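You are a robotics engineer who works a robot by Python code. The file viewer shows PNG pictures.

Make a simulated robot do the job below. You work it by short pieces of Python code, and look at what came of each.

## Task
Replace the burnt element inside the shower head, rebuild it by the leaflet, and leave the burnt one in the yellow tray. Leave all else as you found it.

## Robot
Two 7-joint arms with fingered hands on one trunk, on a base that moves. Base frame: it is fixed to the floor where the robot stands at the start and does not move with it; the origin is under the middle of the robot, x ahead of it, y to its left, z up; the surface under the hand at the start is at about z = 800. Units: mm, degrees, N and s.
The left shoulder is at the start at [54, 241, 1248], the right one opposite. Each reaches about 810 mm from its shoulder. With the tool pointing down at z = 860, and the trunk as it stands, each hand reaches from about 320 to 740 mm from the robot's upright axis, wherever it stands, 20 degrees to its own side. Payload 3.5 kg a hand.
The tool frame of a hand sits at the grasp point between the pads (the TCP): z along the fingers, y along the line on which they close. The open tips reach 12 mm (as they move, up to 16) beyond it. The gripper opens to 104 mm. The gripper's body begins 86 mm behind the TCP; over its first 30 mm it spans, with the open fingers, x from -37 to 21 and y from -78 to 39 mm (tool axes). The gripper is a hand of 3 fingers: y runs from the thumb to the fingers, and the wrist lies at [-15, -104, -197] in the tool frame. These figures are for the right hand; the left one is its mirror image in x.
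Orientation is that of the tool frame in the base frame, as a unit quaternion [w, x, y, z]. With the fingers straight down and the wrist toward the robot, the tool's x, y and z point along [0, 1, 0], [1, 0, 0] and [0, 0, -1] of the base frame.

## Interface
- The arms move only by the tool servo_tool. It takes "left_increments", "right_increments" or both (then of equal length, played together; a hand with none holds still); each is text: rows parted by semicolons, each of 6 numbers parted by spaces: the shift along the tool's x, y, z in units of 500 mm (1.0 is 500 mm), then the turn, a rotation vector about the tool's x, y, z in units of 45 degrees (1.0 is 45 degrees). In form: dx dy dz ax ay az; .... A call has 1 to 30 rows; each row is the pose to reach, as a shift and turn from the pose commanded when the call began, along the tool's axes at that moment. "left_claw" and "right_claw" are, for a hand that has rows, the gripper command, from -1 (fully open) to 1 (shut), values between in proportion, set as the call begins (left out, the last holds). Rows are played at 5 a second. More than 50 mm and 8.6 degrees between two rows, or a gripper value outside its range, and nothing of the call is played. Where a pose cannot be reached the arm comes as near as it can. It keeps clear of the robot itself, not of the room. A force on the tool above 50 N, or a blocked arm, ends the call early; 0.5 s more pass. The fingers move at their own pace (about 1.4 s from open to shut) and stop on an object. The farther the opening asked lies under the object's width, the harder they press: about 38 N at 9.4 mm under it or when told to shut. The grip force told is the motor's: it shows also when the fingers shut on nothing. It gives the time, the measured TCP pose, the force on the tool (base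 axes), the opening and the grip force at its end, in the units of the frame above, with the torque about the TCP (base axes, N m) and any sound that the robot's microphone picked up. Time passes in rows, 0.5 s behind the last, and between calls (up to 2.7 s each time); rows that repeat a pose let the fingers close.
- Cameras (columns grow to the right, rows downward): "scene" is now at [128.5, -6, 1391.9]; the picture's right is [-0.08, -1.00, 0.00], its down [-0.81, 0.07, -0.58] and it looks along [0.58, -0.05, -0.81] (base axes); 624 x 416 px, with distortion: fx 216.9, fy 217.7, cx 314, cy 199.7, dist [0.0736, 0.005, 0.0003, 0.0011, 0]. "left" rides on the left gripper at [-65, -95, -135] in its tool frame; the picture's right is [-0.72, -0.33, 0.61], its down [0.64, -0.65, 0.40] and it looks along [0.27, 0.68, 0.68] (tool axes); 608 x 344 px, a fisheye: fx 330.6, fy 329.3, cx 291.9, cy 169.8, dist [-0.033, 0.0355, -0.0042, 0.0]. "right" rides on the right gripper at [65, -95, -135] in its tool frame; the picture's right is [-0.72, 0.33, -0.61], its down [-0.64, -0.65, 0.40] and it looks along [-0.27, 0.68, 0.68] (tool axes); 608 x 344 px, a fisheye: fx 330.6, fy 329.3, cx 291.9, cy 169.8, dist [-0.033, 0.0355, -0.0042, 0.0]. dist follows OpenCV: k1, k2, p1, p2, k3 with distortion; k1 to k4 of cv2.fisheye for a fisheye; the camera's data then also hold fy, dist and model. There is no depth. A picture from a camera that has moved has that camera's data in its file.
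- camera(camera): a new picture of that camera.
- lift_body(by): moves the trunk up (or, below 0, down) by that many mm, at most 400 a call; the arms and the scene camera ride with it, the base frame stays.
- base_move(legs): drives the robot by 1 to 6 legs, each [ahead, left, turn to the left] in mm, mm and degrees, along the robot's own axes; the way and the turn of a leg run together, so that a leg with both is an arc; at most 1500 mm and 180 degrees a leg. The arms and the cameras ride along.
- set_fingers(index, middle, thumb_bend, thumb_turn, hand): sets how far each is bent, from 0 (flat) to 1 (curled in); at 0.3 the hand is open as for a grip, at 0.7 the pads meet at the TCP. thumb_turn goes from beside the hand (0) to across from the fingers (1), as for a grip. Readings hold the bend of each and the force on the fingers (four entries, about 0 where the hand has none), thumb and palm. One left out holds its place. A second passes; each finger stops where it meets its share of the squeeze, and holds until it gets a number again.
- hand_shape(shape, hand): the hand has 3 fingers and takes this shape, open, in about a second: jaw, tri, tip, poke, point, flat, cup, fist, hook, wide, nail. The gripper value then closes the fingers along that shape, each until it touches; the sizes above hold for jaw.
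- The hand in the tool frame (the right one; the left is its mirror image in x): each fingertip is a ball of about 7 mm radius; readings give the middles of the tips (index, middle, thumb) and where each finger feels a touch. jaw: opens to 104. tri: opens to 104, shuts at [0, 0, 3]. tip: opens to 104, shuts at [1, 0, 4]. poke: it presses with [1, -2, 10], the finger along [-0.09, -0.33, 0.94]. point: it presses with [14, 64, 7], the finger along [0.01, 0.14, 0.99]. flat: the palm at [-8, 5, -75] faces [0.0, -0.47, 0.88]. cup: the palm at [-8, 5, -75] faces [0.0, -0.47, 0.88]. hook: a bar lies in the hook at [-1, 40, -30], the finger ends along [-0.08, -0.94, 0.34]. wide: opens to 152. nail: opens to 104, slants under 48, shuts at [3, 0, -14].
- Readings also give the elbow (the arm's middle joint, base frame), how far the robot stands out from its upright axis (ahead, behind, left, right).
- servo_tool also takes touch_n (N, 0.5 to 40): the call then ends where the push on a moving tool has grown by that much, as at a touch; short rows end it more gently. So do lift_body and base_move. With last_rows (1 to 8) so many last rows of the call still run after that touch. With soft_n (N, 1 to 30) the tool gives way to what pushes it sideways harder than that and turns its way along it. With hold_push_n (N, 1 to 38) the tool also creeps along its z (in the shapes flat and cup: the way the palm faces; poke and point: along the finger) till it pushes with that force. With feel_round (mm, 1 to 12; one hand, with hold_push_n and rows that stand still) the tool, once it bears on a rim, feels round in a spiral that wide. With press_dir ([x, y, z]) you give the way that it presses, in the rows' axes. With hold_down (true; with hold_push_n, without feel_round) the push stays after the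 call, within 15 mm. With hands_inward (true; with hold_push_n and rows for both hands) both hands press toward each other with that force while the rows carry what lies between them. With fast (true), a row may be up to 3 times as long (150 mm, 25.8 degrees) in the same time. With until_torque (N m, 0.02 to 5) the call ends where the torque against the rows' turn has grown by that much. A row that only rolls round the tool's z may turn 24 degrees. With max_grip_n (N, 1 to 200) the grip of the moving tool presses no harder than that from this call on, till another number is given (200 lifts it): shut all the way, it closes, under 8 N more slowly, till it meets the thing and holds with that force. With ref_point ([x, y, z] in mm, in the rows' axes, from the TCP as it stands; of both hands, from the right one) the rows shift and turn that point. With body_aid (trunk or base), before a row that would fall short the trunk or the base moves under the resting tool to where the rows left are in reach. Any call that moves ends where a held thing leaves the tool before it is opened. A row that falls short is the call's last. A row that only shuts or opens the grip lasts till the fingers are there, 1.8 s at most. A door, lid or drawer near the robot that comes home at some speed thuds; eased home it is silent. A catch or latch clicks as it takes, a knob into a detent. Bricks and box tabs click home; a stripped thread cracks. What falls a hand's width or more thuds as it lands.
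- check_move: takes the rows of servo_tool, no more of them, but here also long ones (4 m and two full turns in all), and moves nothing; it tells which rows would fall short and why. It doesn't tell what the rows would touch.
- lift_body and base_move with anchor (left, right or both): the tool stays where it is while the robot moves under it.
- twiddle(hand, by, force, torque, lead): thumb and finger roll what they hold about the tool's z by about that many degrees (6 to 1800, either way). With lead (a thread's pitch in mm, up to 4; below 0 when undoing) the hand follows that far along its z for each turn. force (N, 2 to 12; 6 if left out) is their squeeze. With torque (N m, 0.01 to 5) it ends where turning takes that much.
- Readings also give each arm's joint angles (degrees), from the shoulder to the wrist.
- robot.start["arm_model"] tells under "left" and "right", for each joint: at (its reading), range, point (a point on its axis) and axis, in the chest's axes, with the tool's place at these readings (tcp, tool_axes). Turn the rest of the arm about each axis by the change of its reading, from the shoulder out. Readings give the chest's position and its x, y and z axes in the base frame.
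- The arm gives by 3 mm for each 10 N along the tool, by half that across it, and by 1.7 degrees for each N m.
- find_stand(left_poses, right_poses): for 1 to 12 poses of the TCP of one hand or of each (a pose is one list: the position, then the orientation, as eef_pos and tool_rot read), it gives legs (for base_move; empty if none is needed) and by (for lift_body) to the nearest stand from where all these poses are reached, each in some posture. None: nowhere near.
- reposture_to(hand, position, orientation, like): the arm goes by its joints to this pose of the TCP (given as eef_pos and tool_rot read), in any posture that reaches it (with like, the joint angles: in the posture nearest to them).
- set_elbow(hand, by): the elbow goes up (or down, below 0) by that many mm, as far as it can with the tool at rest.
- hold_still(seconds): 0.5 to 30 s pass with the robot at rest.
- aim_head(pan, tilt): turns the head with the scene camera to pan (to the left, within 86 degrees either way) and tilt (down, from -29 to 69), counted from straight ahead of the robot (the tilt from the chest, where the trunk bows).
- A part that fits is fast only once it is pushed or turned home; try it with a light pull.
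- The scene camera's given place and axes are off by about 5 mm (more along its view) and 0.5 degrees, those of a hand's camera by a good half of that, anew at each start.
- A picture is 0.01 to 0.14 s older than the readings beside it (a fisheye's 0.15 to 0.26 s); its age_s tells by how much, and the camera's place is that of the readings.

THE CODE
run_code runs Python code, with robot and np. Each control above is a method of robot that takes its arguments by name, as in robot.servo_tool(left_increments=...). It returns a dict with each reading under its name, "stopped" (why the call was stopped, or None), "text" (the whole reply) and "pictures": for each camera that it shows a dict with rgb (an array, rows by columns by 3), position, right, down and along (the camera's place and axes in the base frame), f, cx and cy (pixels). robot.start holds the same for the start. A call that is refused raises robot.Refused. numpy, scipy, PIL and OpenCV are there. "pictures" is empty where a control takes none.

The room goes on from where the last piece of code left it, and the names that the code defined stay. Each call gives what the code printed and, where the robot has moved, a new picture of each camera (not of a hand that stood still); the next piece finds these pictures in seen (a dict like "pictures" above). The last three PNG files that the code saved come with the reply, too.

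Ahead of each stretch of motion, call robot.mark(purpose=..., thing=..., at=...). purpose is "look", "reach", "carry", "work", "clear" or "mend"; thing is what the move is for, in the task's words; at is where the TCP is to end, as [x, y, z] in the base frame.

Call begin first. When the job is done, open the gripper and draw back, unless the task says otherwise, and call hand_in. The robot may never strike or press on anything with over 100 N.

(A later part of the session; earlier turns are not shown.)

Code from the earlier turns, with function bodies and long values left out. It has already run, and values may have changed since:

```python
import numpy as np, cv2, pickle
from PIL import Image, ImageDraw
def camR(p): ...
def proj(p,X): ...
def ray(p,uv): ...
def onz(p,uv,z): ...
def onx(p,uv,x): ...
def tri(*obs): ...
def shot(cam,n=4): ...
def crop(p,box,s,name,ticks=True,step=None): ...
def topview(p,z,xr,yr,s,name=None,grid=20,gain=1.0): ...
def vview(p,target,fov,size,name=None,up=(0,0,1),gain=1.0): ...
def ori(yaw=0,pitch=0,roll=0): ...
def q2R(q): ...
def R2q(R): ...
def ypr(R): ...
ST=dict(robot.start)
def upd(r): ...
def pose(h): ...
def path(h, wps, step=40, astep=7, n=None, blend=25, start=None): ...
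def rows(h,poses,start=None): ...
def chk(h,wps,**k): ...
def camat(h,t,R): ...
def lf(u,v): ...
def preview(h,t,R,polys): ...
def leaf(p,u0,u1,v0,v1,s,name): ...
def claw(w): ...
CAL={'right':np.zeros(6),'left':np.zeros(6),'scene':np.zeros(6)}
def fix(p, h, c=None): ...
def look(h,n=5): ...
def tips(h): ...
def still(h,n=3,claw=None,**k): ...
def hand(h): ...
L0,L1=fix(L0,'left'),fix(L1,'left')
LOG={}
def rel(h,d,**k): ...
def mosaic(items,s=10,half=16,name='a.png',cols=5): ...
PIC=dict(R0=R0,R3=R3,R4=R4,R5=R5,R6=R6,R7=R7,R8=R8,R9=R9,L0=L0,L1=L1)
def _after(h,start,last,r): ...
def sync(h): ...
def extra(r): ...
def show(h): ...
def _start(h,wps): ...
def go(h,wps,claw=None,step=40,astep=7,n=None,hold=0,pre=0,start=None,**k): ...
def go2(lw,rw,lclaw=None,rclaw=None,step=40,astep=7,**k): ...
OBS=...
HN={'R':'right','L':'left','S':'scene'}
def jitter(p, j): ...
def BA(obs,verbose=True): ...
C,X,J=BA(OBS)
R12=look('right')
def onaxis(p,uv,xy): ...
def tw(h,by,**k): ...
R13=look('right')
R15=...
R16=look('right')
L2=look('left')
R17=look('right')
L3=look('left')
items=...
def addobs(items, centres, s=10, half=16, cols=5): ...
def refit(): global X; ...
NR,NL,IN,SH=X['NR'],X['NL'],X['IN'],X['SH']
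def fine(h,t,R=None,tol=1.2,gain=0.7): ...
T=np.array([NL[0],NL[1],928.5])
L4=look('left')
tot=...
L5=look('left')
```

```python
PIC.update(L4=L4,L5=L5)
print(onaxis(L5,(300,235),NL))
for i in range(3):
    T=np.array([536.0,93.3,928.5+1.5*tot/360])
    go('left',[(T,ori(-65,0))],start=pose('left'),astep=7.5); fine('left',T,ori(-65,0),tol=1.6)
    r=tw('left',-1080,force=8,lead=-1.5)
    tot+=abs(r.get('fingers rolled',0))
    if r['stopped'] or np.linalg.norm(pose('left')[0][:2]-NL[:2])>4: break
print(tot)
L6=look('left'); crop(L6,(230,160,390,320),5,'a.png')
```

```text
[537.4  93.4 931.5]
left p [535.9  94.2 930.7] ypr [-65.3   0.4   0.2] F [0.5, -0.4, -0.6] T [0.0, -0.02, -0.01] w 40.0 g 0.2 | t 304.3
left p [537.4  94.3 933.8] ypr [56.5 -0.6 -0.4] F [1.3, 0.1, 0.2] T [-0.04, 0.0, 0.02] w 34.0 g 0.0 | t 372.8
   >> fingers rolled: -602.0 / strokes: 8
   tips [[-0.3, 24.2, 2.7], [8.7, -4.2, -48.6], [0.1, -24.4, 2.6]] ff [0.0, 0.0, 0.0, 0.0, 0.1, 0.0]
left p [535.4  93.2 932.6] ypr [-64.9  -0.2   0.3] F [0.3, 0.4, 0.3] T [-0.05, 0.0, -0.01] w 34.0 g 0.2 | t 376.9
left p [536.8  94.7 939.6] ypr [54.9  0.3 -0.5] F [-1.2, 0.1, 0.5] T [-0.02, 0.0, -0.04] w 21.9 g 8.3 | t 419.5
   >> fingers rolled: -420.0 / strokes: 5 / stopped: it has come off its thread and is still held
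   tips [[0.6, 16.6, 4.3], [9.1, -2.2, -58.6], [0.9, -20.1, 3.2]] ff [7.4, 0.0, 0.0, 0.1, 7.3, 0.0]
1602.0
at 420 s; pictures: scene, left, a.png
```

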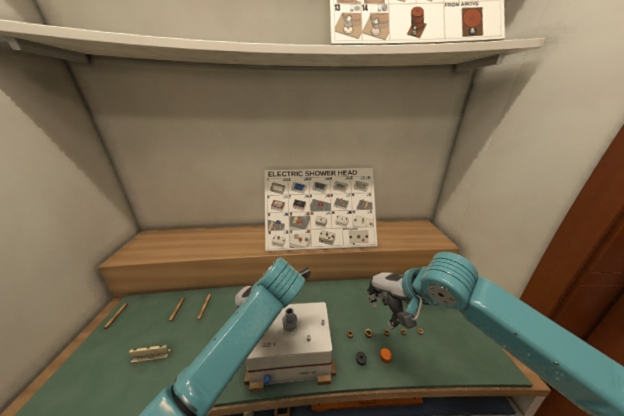

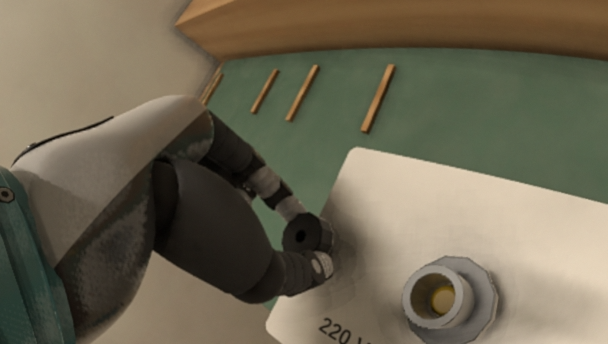

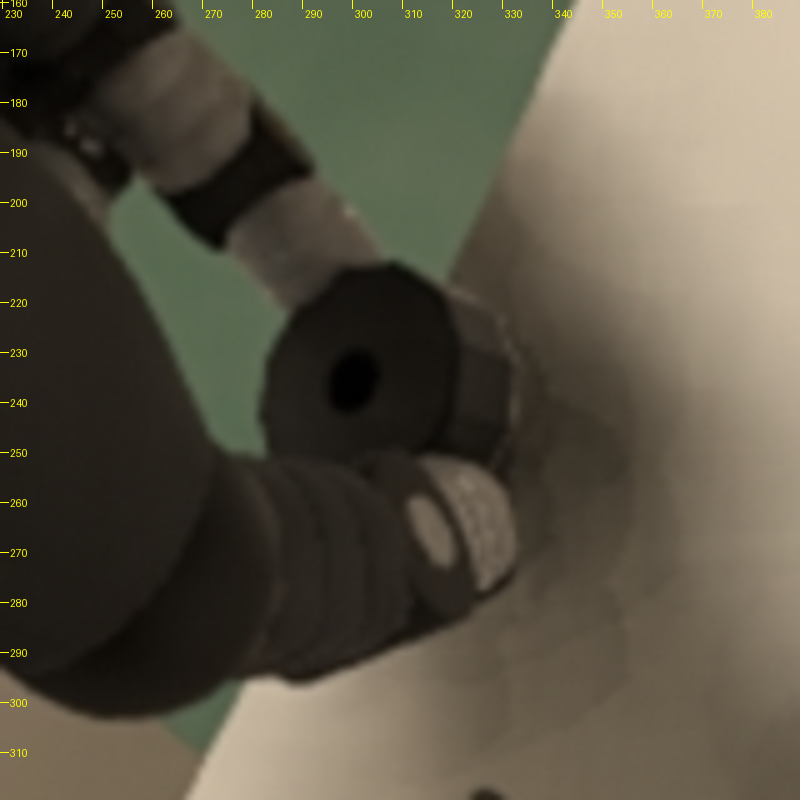

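```python
LOG['nutL_off']=pose('left')
robot.mark(purpose='carry',thing='left thumb nut',at=[482,195,826])
r=rel('left',(0,0,18),step=5,touch_n=5); hand('left')
if not r['stopped']:
    r=go('left',[((528,130,965),ori(30,0)),((490,190,925),ori(0,0)),((482,195,836),ori(-10,0))],astep=7.5); hand('left')
    L7=look('left'); crop(L7,(230,160,390,320),5,'a.png')
    if ST['left_gripper_width']>18:
        r=rel('left',(0,0,-18),step=3,touch_n=2.5); hand('left'); LOG['nutL_put']=pose('left')
```

```text
left p [535.8  95.2 957.8] ypr [54.9  0.1 -0.4] F [0.1, 0.2, 0.3] T [0.0, -0.02, -0.01] w 19.1 g 38.0 | t 420.9
   tips [[-0.1, 17.5, 4.1], [9.4, -2.2, -57.6], [1.0, -17.6, 2.0]] ff [36.1, 0.1, 0.0, 0.1, 36.0, 0.0]
left p [483.1 194.9 835.7] ypr [-10.1   0.1  -0.1] F [-0.2, 0.0, -0.5] T [0.02, -0.03, 0.0] w 18.4 g 38.0 | t 423.6
   tips [[-0.1, 17.5, 4.1], [9.4, -2.2, -57.6], [1.0, -17.6, 2.0]] ff [34.7, 0.0, 0.1, 0.0, 34.7, 0.0]
left p [482.5 194.3 827.2] ypr [-10.    0.1  -0.1] F [0.2, 0.4, 0.6] T [0.04, 0.01, -0.01] w 18.4 g 38.3 | t 425.4
   >> stopped in row 6 (left hand): the force on the tool changed by as much as was asked; the commanded pose now lies on the row's line, as far along as the tool got
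   tips [[-0.1, 17.5, 4.1], [9.4, -2.2, -57.6], [1.0, -17.6, 2.0]] ff [34.8, 0.0, 0.1, 0.1, 34.8, 0.1]
at 425 s; pictures: scene, left, a.png
```

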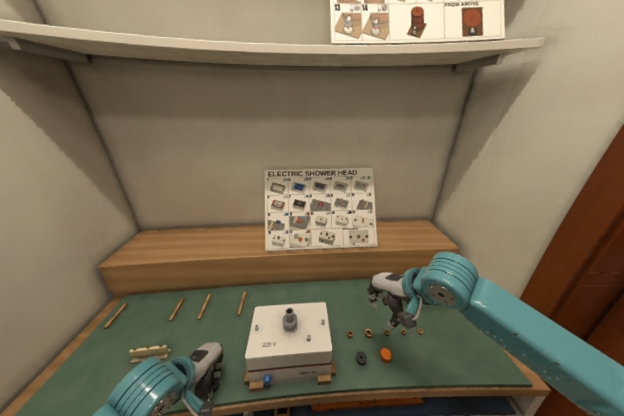

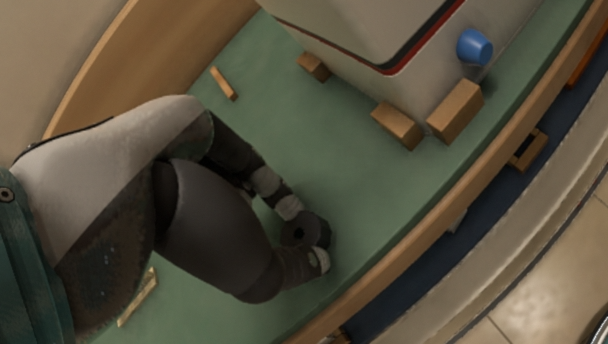

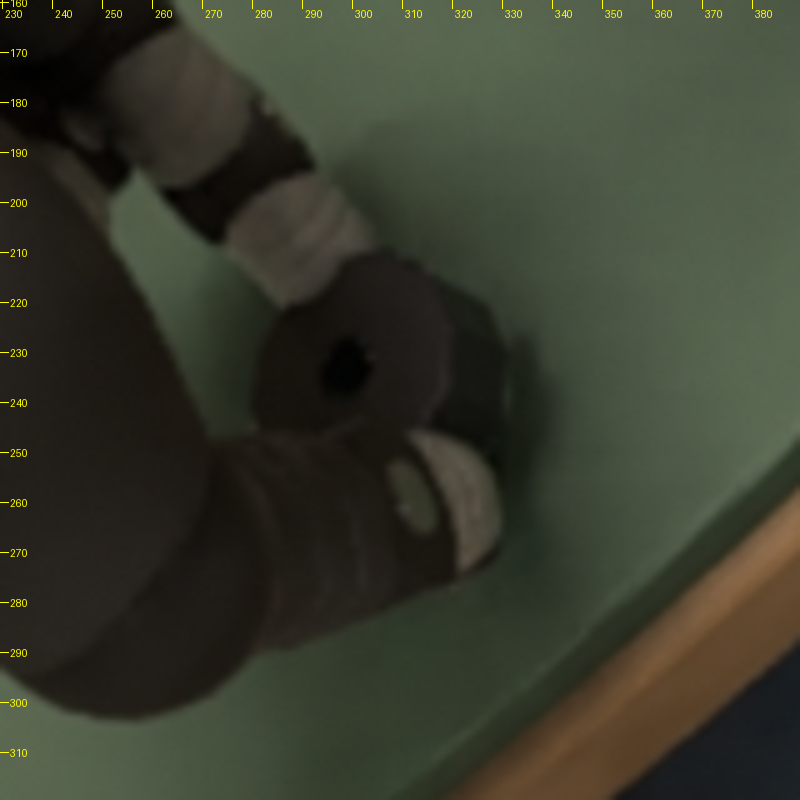

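```python
L8=look('left')
robot.mark(purpose='clear',thing='left thumb nut',at=[490,235,960])
r=still('left',1,claw=claw(40),max_grip_n=15)
r=upd(robot.hand_shape(shape='jaw',hand='right'))
p,R=pose('left')
robot.mark(purpose='reach',thing='cover, by its inlet',at=[533,10,934])
r=go2([(p+[0,0,50],R),((490,245,965),ori(-20,0))],[((515,-110,1005),ori(15,0)),((533,10,1000),ori(10,0))],rclaw=claw(62))
R18=look('right'); L9=look('left')
chk('right',[((533,10,934),ori(10,0)),((533,10,1015),ori(10,0)),((660,-240,1000),ori(10,0)),((660,-240,875),ori(10,0))])
def circ(c,r,z,n=24): return np.array([[c[0]+r*np.cos(a),c[1]+r*np.sin(a),z] for a in np.linspace(0,2*np.pi,n+1)])
def overlay(p,box,s,polys,name,gamma=1.0):
    a=(255*(p['rgb']/255.)**gamma).astype(np.uint8)
    crop(dict(rgb=a),box,s,name); im=Image.open(name); dr=ImageDraw.Draw(im)
    for poly in polys:
        uv=(proj(p,np.array(poly,float))-box[:2]+.5)*s
        if len(uv)==1: x,y=uv[0]; dr.line([x-6,y,x+6,y],fill='cyan'); dr.line([x,y-6,x,y+6],fill='cyan')
        else: dr.line([tuple(x) for x in uv],fill='cyan')
    im.save(name)
overlay(PIC['R10'],(130,30,270,170),7,[circ(IN,10,969),circ(IN,18,940),circ(IN,18,917)],'a.png')
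overlay(R18,(160,140,360,340),5,[circ(IN,10,969),circ(IN,18,940)],'b.png')
```

```text
left p [482.6 194.3 826.9] ypr [-10.    0.1  -0.1] F [-1.2, -0.2, -0.1] T [0.02, -0.01, 0.0] w 40.2 g 0.1 | t 426.9
left p [489.7 247.  966.5] ypr [-20.   -0.1   0.1] F [1.3, 0.0, 0.0] T [-0.03, 0.01, 0.0] w 40.0 g 0.0 | t 429.7
right p [534.7  10.3 999.5] ypr [ 9.6  0.1 -0.2] F [-0.5, 0.7, 0.8] T [0.0, -0.01, 0.0] w 61.7 g 0.0 | t 429.7
right every row is in reach
right fingertips at the last pose, as now bent (base frame): [[696.0, -228.0, 872.0], [699.0, -245.0, 872.0], [622.0, -247.0, 873.0]]
at 430 s; pictures: scene, right, left, a.png, b.png
```

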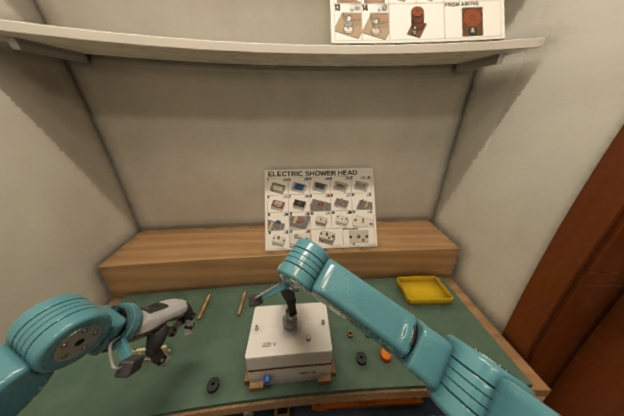

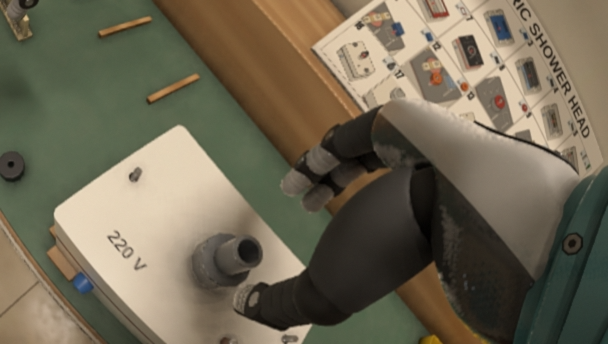

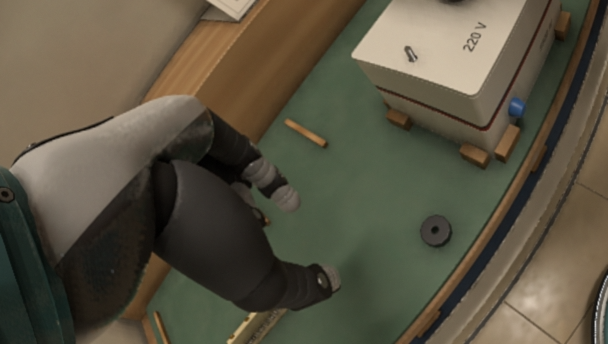

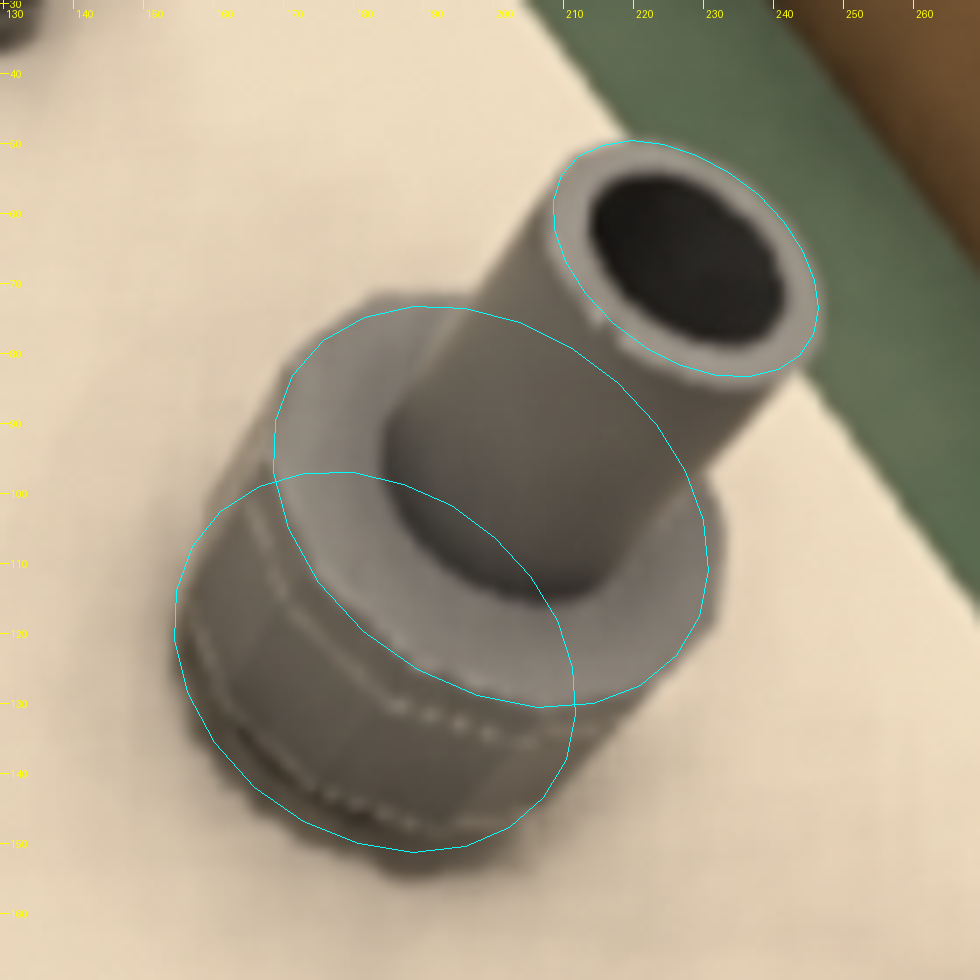

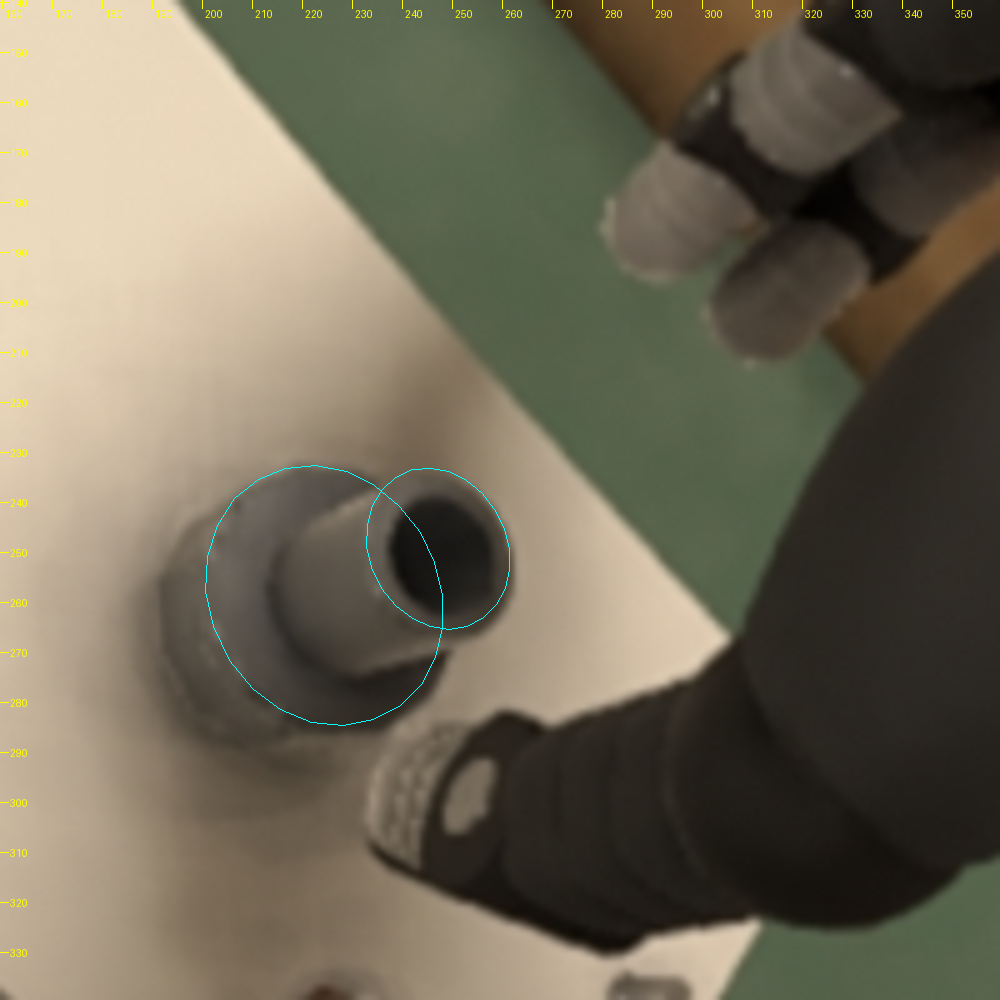

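```python
T=np.array([532.8,11.2,934])
r=go('right',[((T[0],T[1],960),ori(10,0)),(T,ori(10,0))],step=18)
fine('right',T,ori(10,0))
r=still('right',4,claw=1,max_grip_n=25); hand('right')
LOG['cover_grip']=pose('right'); LOG['cover_tips']=ST['right_fingertips']
RC0=look('right',8); LC0=look('left',8)
robot.mark(purpose='carry',thing='cover',at=[660,-240,878])
r=rel('right',(0,0,12),step=3,touch_n=12); hand('right')
RC1=look('right'); LC1=look('left')
W=Image.new('RGB',(1520,1000)); 
for i,p in enumerate((LC0,LC1)): crop(p,(340,0,590,180),3,'t.png'); W.paste(Image.open('t.png'),(760*i,0))
for i,p in enumerate((RC0,RC1)): crop(p,(0,0,608,344),1.25,'t.png'); W.paste(Image.open('t.png'),(760*i,550))
W.save('t.png')
```

```text
right p [532.5  11.9 935.5] ypr [ 9.6  0.2 -0. ] F [0.4, -0.1, -0.4] T [0.02, -0.01, 0.0] w 62.1 g 0.0 | t 431.2
right p [533.2  10.7 933.8] ypr [10.2 -0.3  0. ] F [-0.3, -0.2, 0.7] T [-0.01, 0.04, 0.06] w 62.1 g 0.0 | t 431.7
right p [533.5  10.4 933.8] ypr [10.1 -0.3  0. ] F [1.2, 0.0, -0.2] T [0.05, -0.02, -0.07] w 26.7 g 23.2 | t 434.5
   tips [[7.0, 21.0, 3.2], [-10.8, 19.7, 3.8], [-0.1, -23.7, 3.0]] ff [15.0, 6.0, 0.0, 0.1, 20.1, 0.1]
right p [534.   10.6 945.4] ypr [10.2 -0.3  0. ] F [0.0, 0.6, -2.7] T [0.02, 0.0, 0.0] w 25.3 g 24.6 | t 436.1
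   tips [[5.2, 20.8, 3.9], [-10.8, 19.7, 3.8], [-0.1, -23.7, 3.0]] ff [17.6, 8.1, 0.0, 0.0, 25.0, 0.0]
at 436 s; pictures: scene, right, t.png
```

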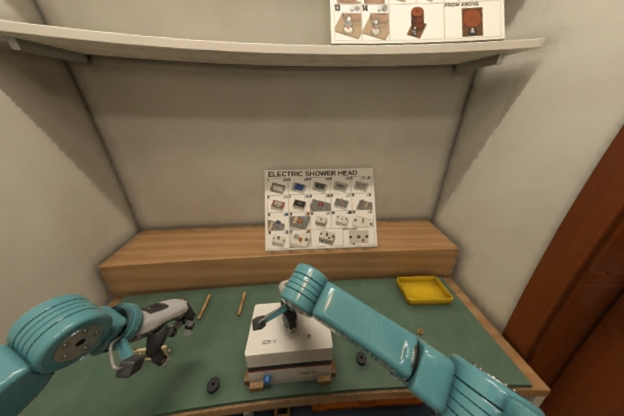

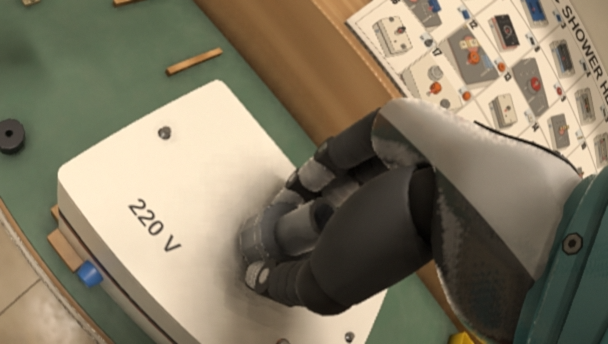

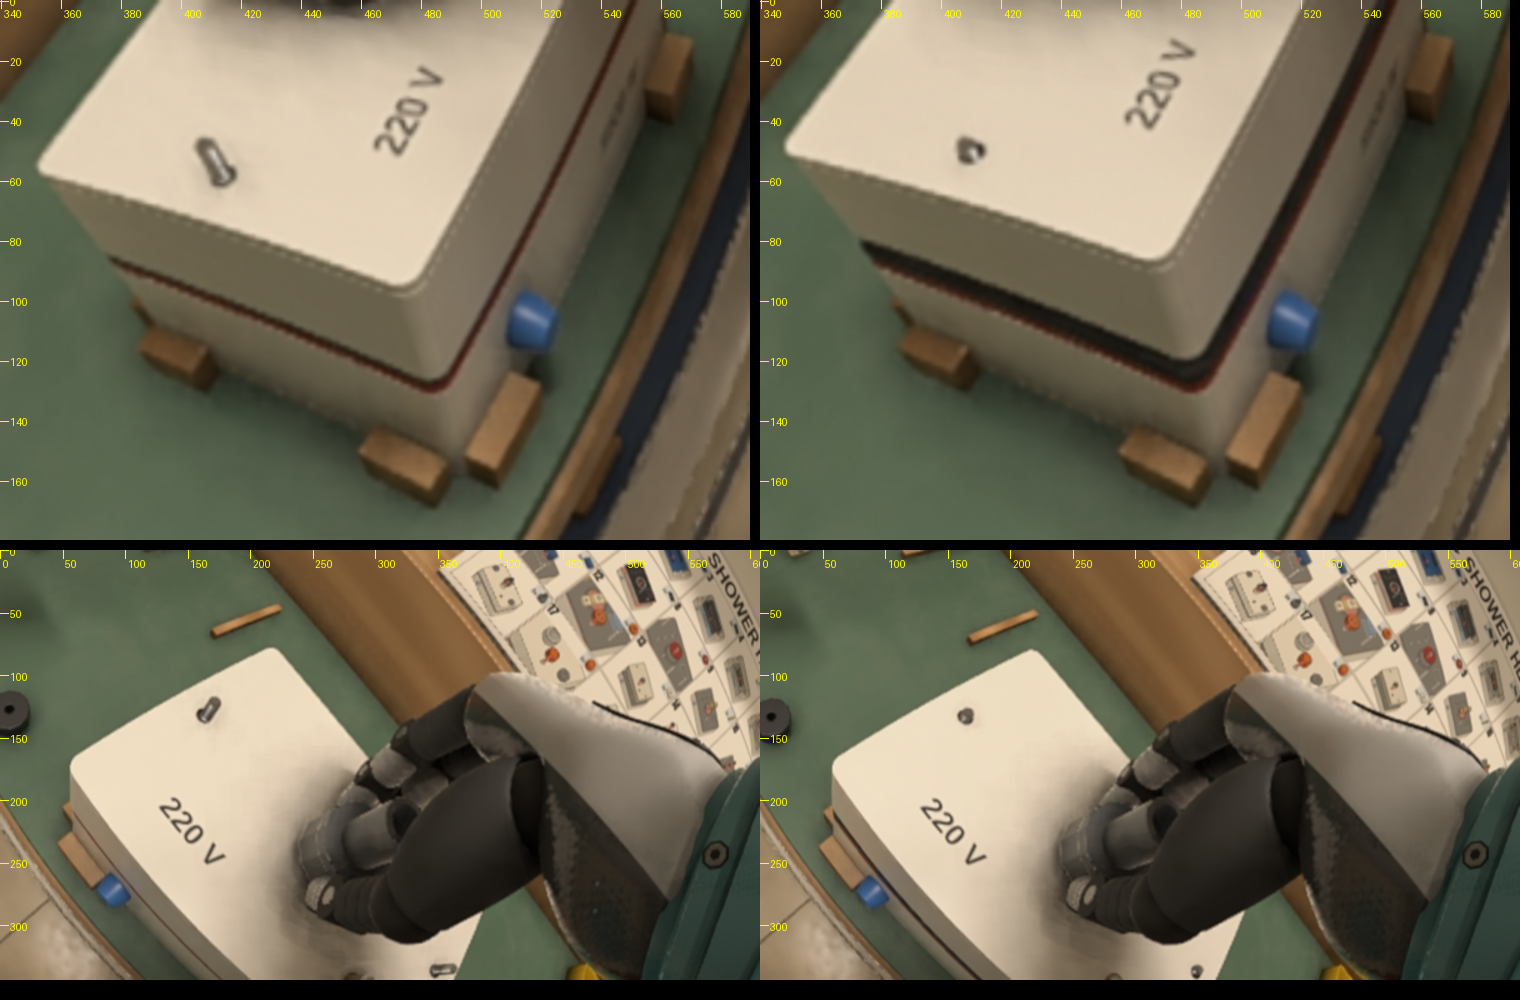

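```python
LOG['cover_12']=pose('right')
r=go('right',[((533.6,10.5,1016),ori(10.2,-0.3))],step=12,start=pose('right')); hand('right')
RC2=look('right',8); LC2=look('left',8); S4=shot('scene')
crop(LC2,(320,0,600,190),5,'a.png'); crop(S4,(220,260,360,400),7,'b.png')
```

```text
right p [ 531.8   10.5 1014. ] ypr [10.2 -0.2  0.1] F [0.0, -0.1, -3.1] T [0.05, -0.01, 0.01] w 25.3 g 24.6 | t 437.9
   tips [[5.2, 20.8, 3.9], [-10.8, 19.7, 3.8], [-0.1, -23.7, 3.0]] ff [17.6, 8.0, 0.1, 0.0, 25.0, 0.0]
at 438 s; pictures: scene, right, a.png, b.png
```

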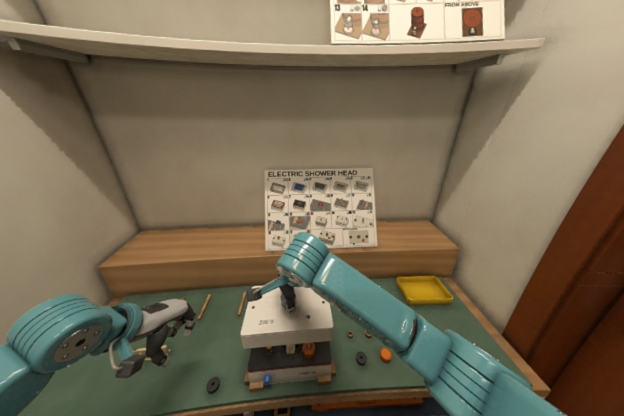

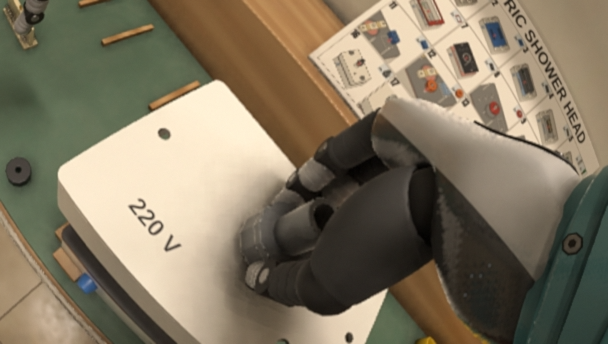

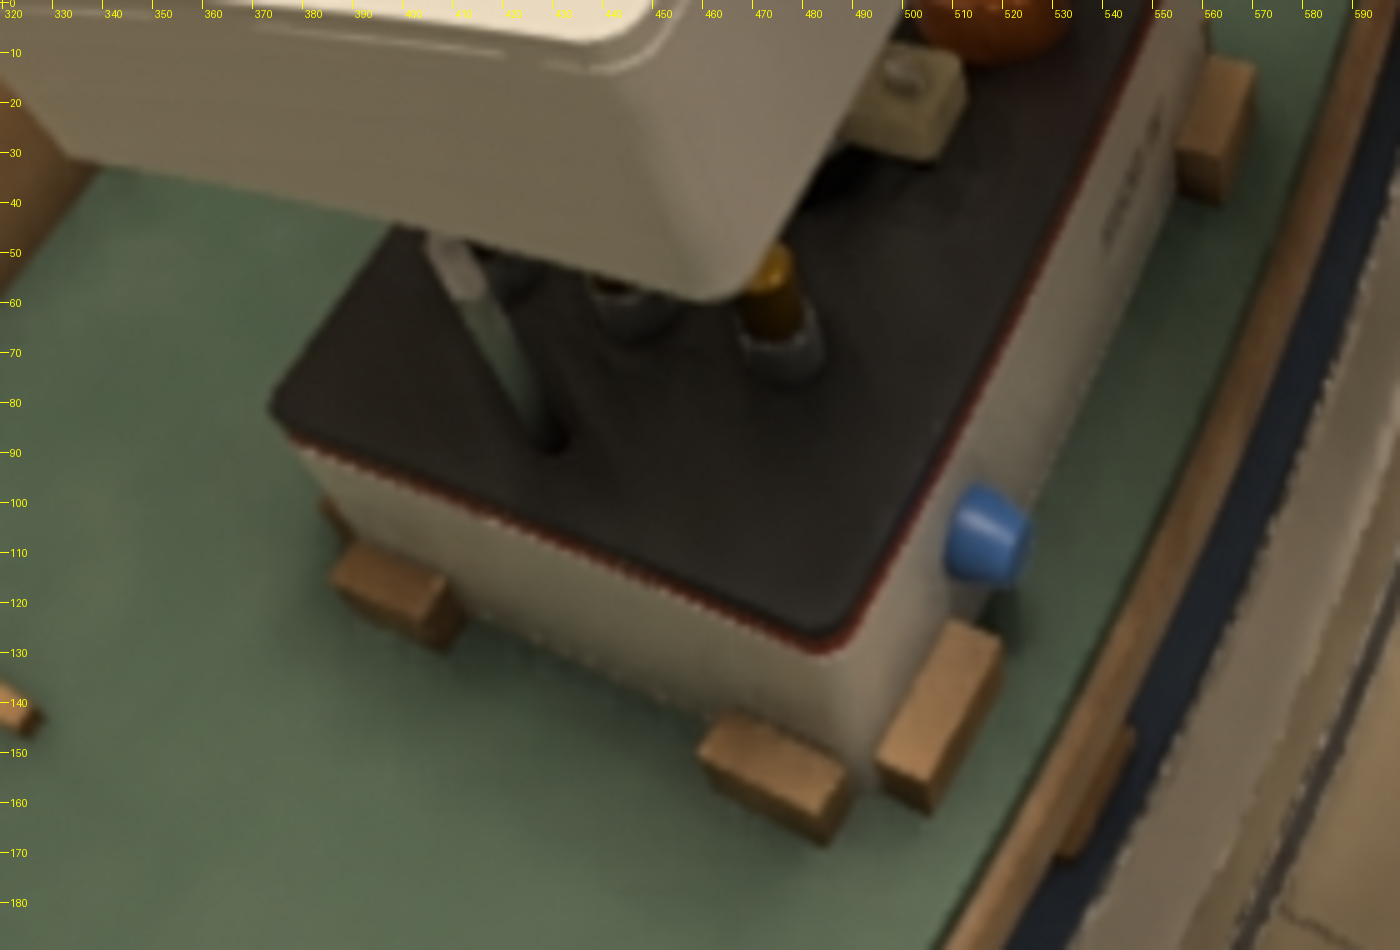

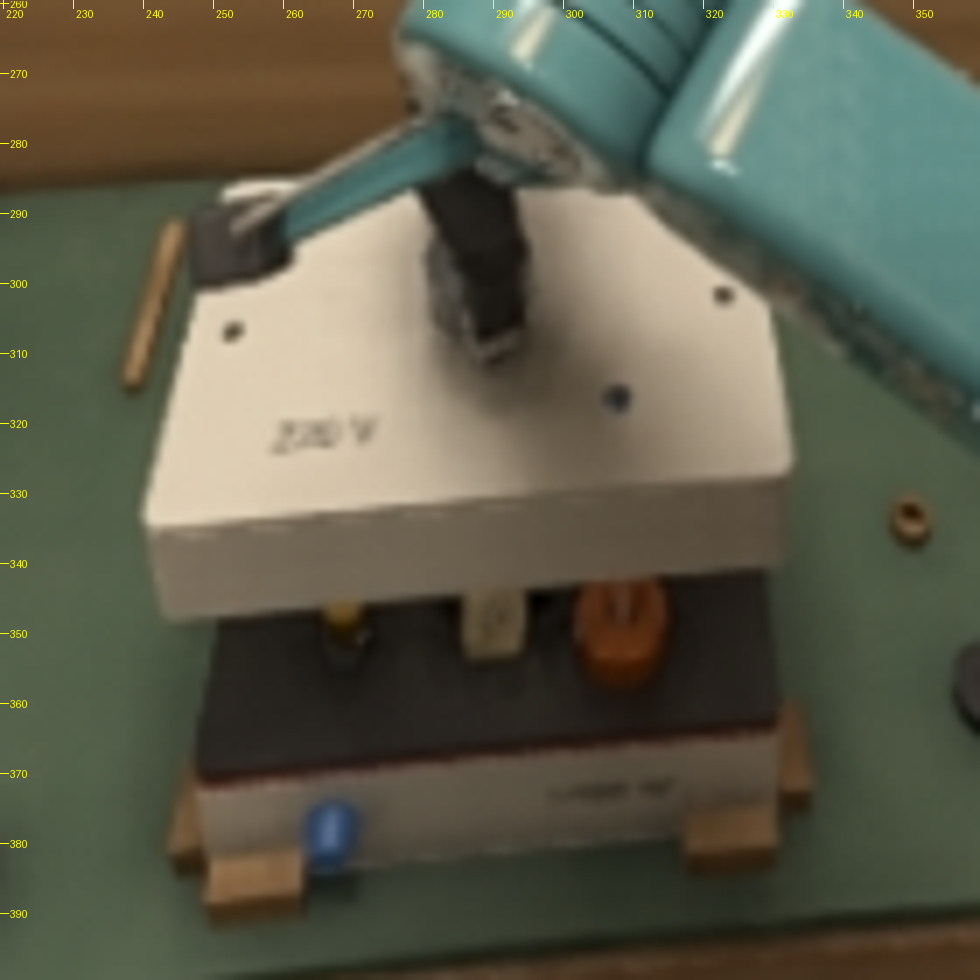

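```python
Rc=ori(10.2,-0.3)
r=go('right',[((600,-130,1014),Rc),((652,-232,990),Rc),((658,-240,940),Rc),((658,-240,893),Rc)],step=30); hand('right')
RC3=look('right')
r=rel('right',(0,0,-25),step=3,touch_n=3.5); hand('right')
LOG['cover_put']=pose('right')
RC4=look('right',8); LP0=look('left',8); S5=shot('scene',8)
topview(S5,870,(440,630),(-130,140),5,'a.png',20,gain=1.5)
crop(dict(rgb=(255*(LP0['rgb']/255.)**0.6).astype(np.uint8)),(340,0,590,180),5,'b.png')
```

```text
right p [ 658.1 -241.7  895. ] ypr [10.3 -0.2 -0.3] F [-0.4, 0.2, -3.2] T [-0.02, -0.01, -0.01] w 25.3 g 25.1 | t 441.3
   tips [[5.2, 20.8, 3.9], [-10.8, 19.7, 3.8], [-0.1, -23.7, 3.0]] ff [17.3, 7.9, 0.0, 0.0, 24.8, 0.0]
right p [ 658.  -241.3  872. ] ypr [10.2 -0.1 -0.2] F [0.3, 0.9, -1.4] T [0.0, -0.02, -0.02] w 25.5 g 24.8 | t 443.8
   >> stopped in row 10 (right hand): the force on the tool changed by as much as was asked; the commanded pose now lies on the row's line, as far along as the tool got
   tips [[6.3, 21.8, 3.6], [-10.8, 19.7, 3.8], [-0.1, -23.7, 3.0]] ff [16.6, 8.6, 0.0, 0.0, 24.7, 0.1]
at 444 s; pictures: scene, right, a.png, b.png
```

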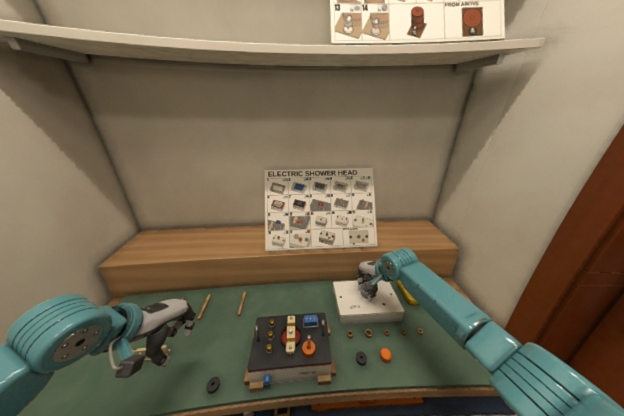

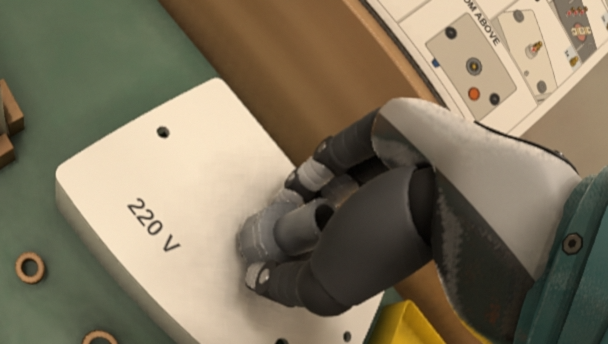

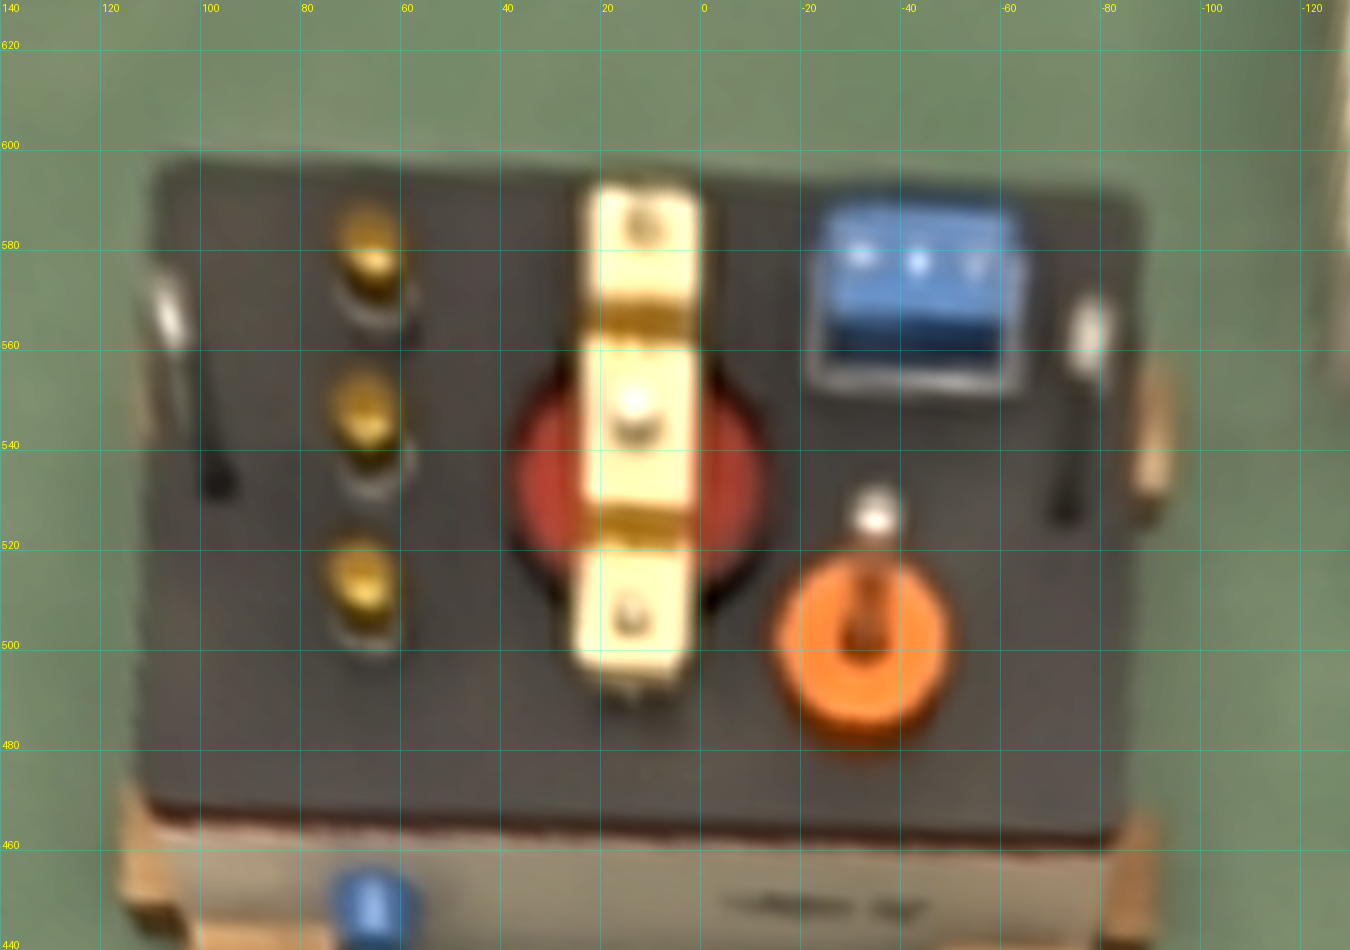

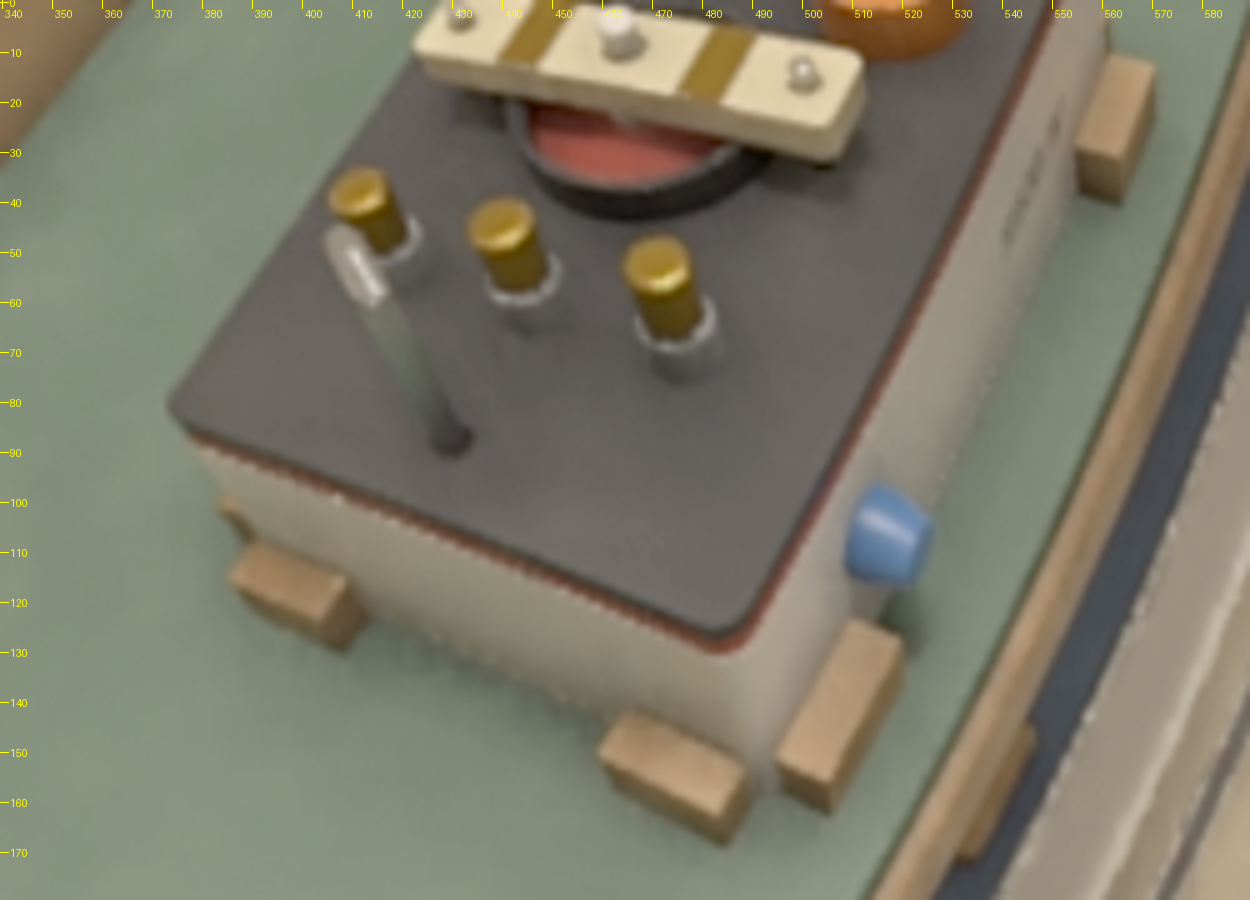

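```python
HC=(NL[:2]+NR[:2])/2; HY=np.degrees(np.arctan2(-(NL[0]-NR[0]),NL[1]-NR[1])); print(HC,HY,np.linalg.norm(NL-NR))
def H(a,b,z):
    c,s=np.cos(np.radians(HY)),np.sin(np.radians(HY))
    a,b,z=np.broadcast_arrays(np.asarray(a,float),b,z)
    return np.stack([HC[0]+c*a-s*b,HC[1]+s*a+c*b,z],-1)
def invH(P):
    c,s=np.cos(np.radians(HY)),np.sin(np.radians(HY)); d=np.array(P[:2])-HC
    return np.array([c*d[0]+s*d[1],-s*d[0]+c*d[1],P[2]])
def plane(p,f,ur,vr,s,grid=10,gamma=0.7,name=None):
    # f(U,V)->xyz; u runs left to right from ur[0] to ur[1], v top to bottom from vr[0] to vr[1]
    w,h=int(abs(ur[1]-ur[0])*s),int(abs(vr[1]-vr[0])*s)
    U,V=np.meshgrid(ur[0]+(np.arange(w)+.5)/w*(ur[1]-ur[0]),vr[0]+(np.arange(h)+.5)/h*(vr[1]-vr[0]))
    uv=proj(p,f(U,V)).astype(np.float32); a=cv2.remap(p['rgb'],uv[...,0],uv[...,1],cv2.INTER_CUBIC)
    im=Image.fromarray((255*(a/255.)**gamma).astype(np.uint8)); dr=ImageDraw.Draw(im,'RGBA')
    if grid:
        for u in range(int(np.ceil(min(ur)/grid))*grid,int(max(ur))+1,grid):
            x=(u-ur[0])/(ur[1]-ur[0])*w; dr.line([x,0,x,h],fill=(0,255,255,45)); dr.text((x+2,1),str(u),fill='yellow')
        for v in range(int(np.ceil(min(vr)/grid))*grid,int(max(vr))+1,grid):
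            y=(v-vr[0])/(vr[1]-vr[0])*h; dr.line([0,y,w,y],fill=(0,255,255,45)); dr.text((1,y-11),str(v),fill='yellow')
    if name: im.save(name)
    return im
def stack(ims,name,vertical=True):
    if vertical:
        W=Image.new('RGB',(max(i.width for i in ims),sum(i.height for i in ims))); y=0
        for i in ims: W.paste(i,(0,y)); y+=i.height
    else:
        W=Image.new('RGB',(sum(i.width for i in ims),max(i.height for i in ims))); x=0
        for i in ims: W.paste(i,(x,0)); x+=i.width
    W.save(name)
R15,R16,L7,L8,R17=fix(R15,'right'),fix(R16,'right'),fix(L7,'left'),fix(L8,'left'),fix(R17,'right')
def htop(p,z,ar=(80,-80),br=(115,-115),s=6,**k): return plane(p,lambda U,V:H(V,U,z),br,ar,s,**k)
stack([htop(PIC['R10'],913,s=3.3),htop(PIC['L3'],913,s=3.3)],'a.png',False)
stack([plane(R15,lambda U,V:H(U,-100,V),(-75,75),(890,850),9,grid=5),plane(L7,lambda U,V:H(U,100,V),(75,-75),(890,850),9,grid=5),plane(L7,lambda U,V:H(-65,U,V),(110,-40),(890,850),9,grid=5)],'b.png')
stack([topview(fix(L6,'left'),820,(630,820),(130,360),3.3,grid=20),topview(L1 if 0 else fix(L1,'left'),820,(630,820),(130,360),3.3,grid=20)],'c.png',False)
```

```text
[533.1   8.9] -2.301682849984787 169.82954259213537
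at 444 s; pictures: a.png, b.png, c.png
```

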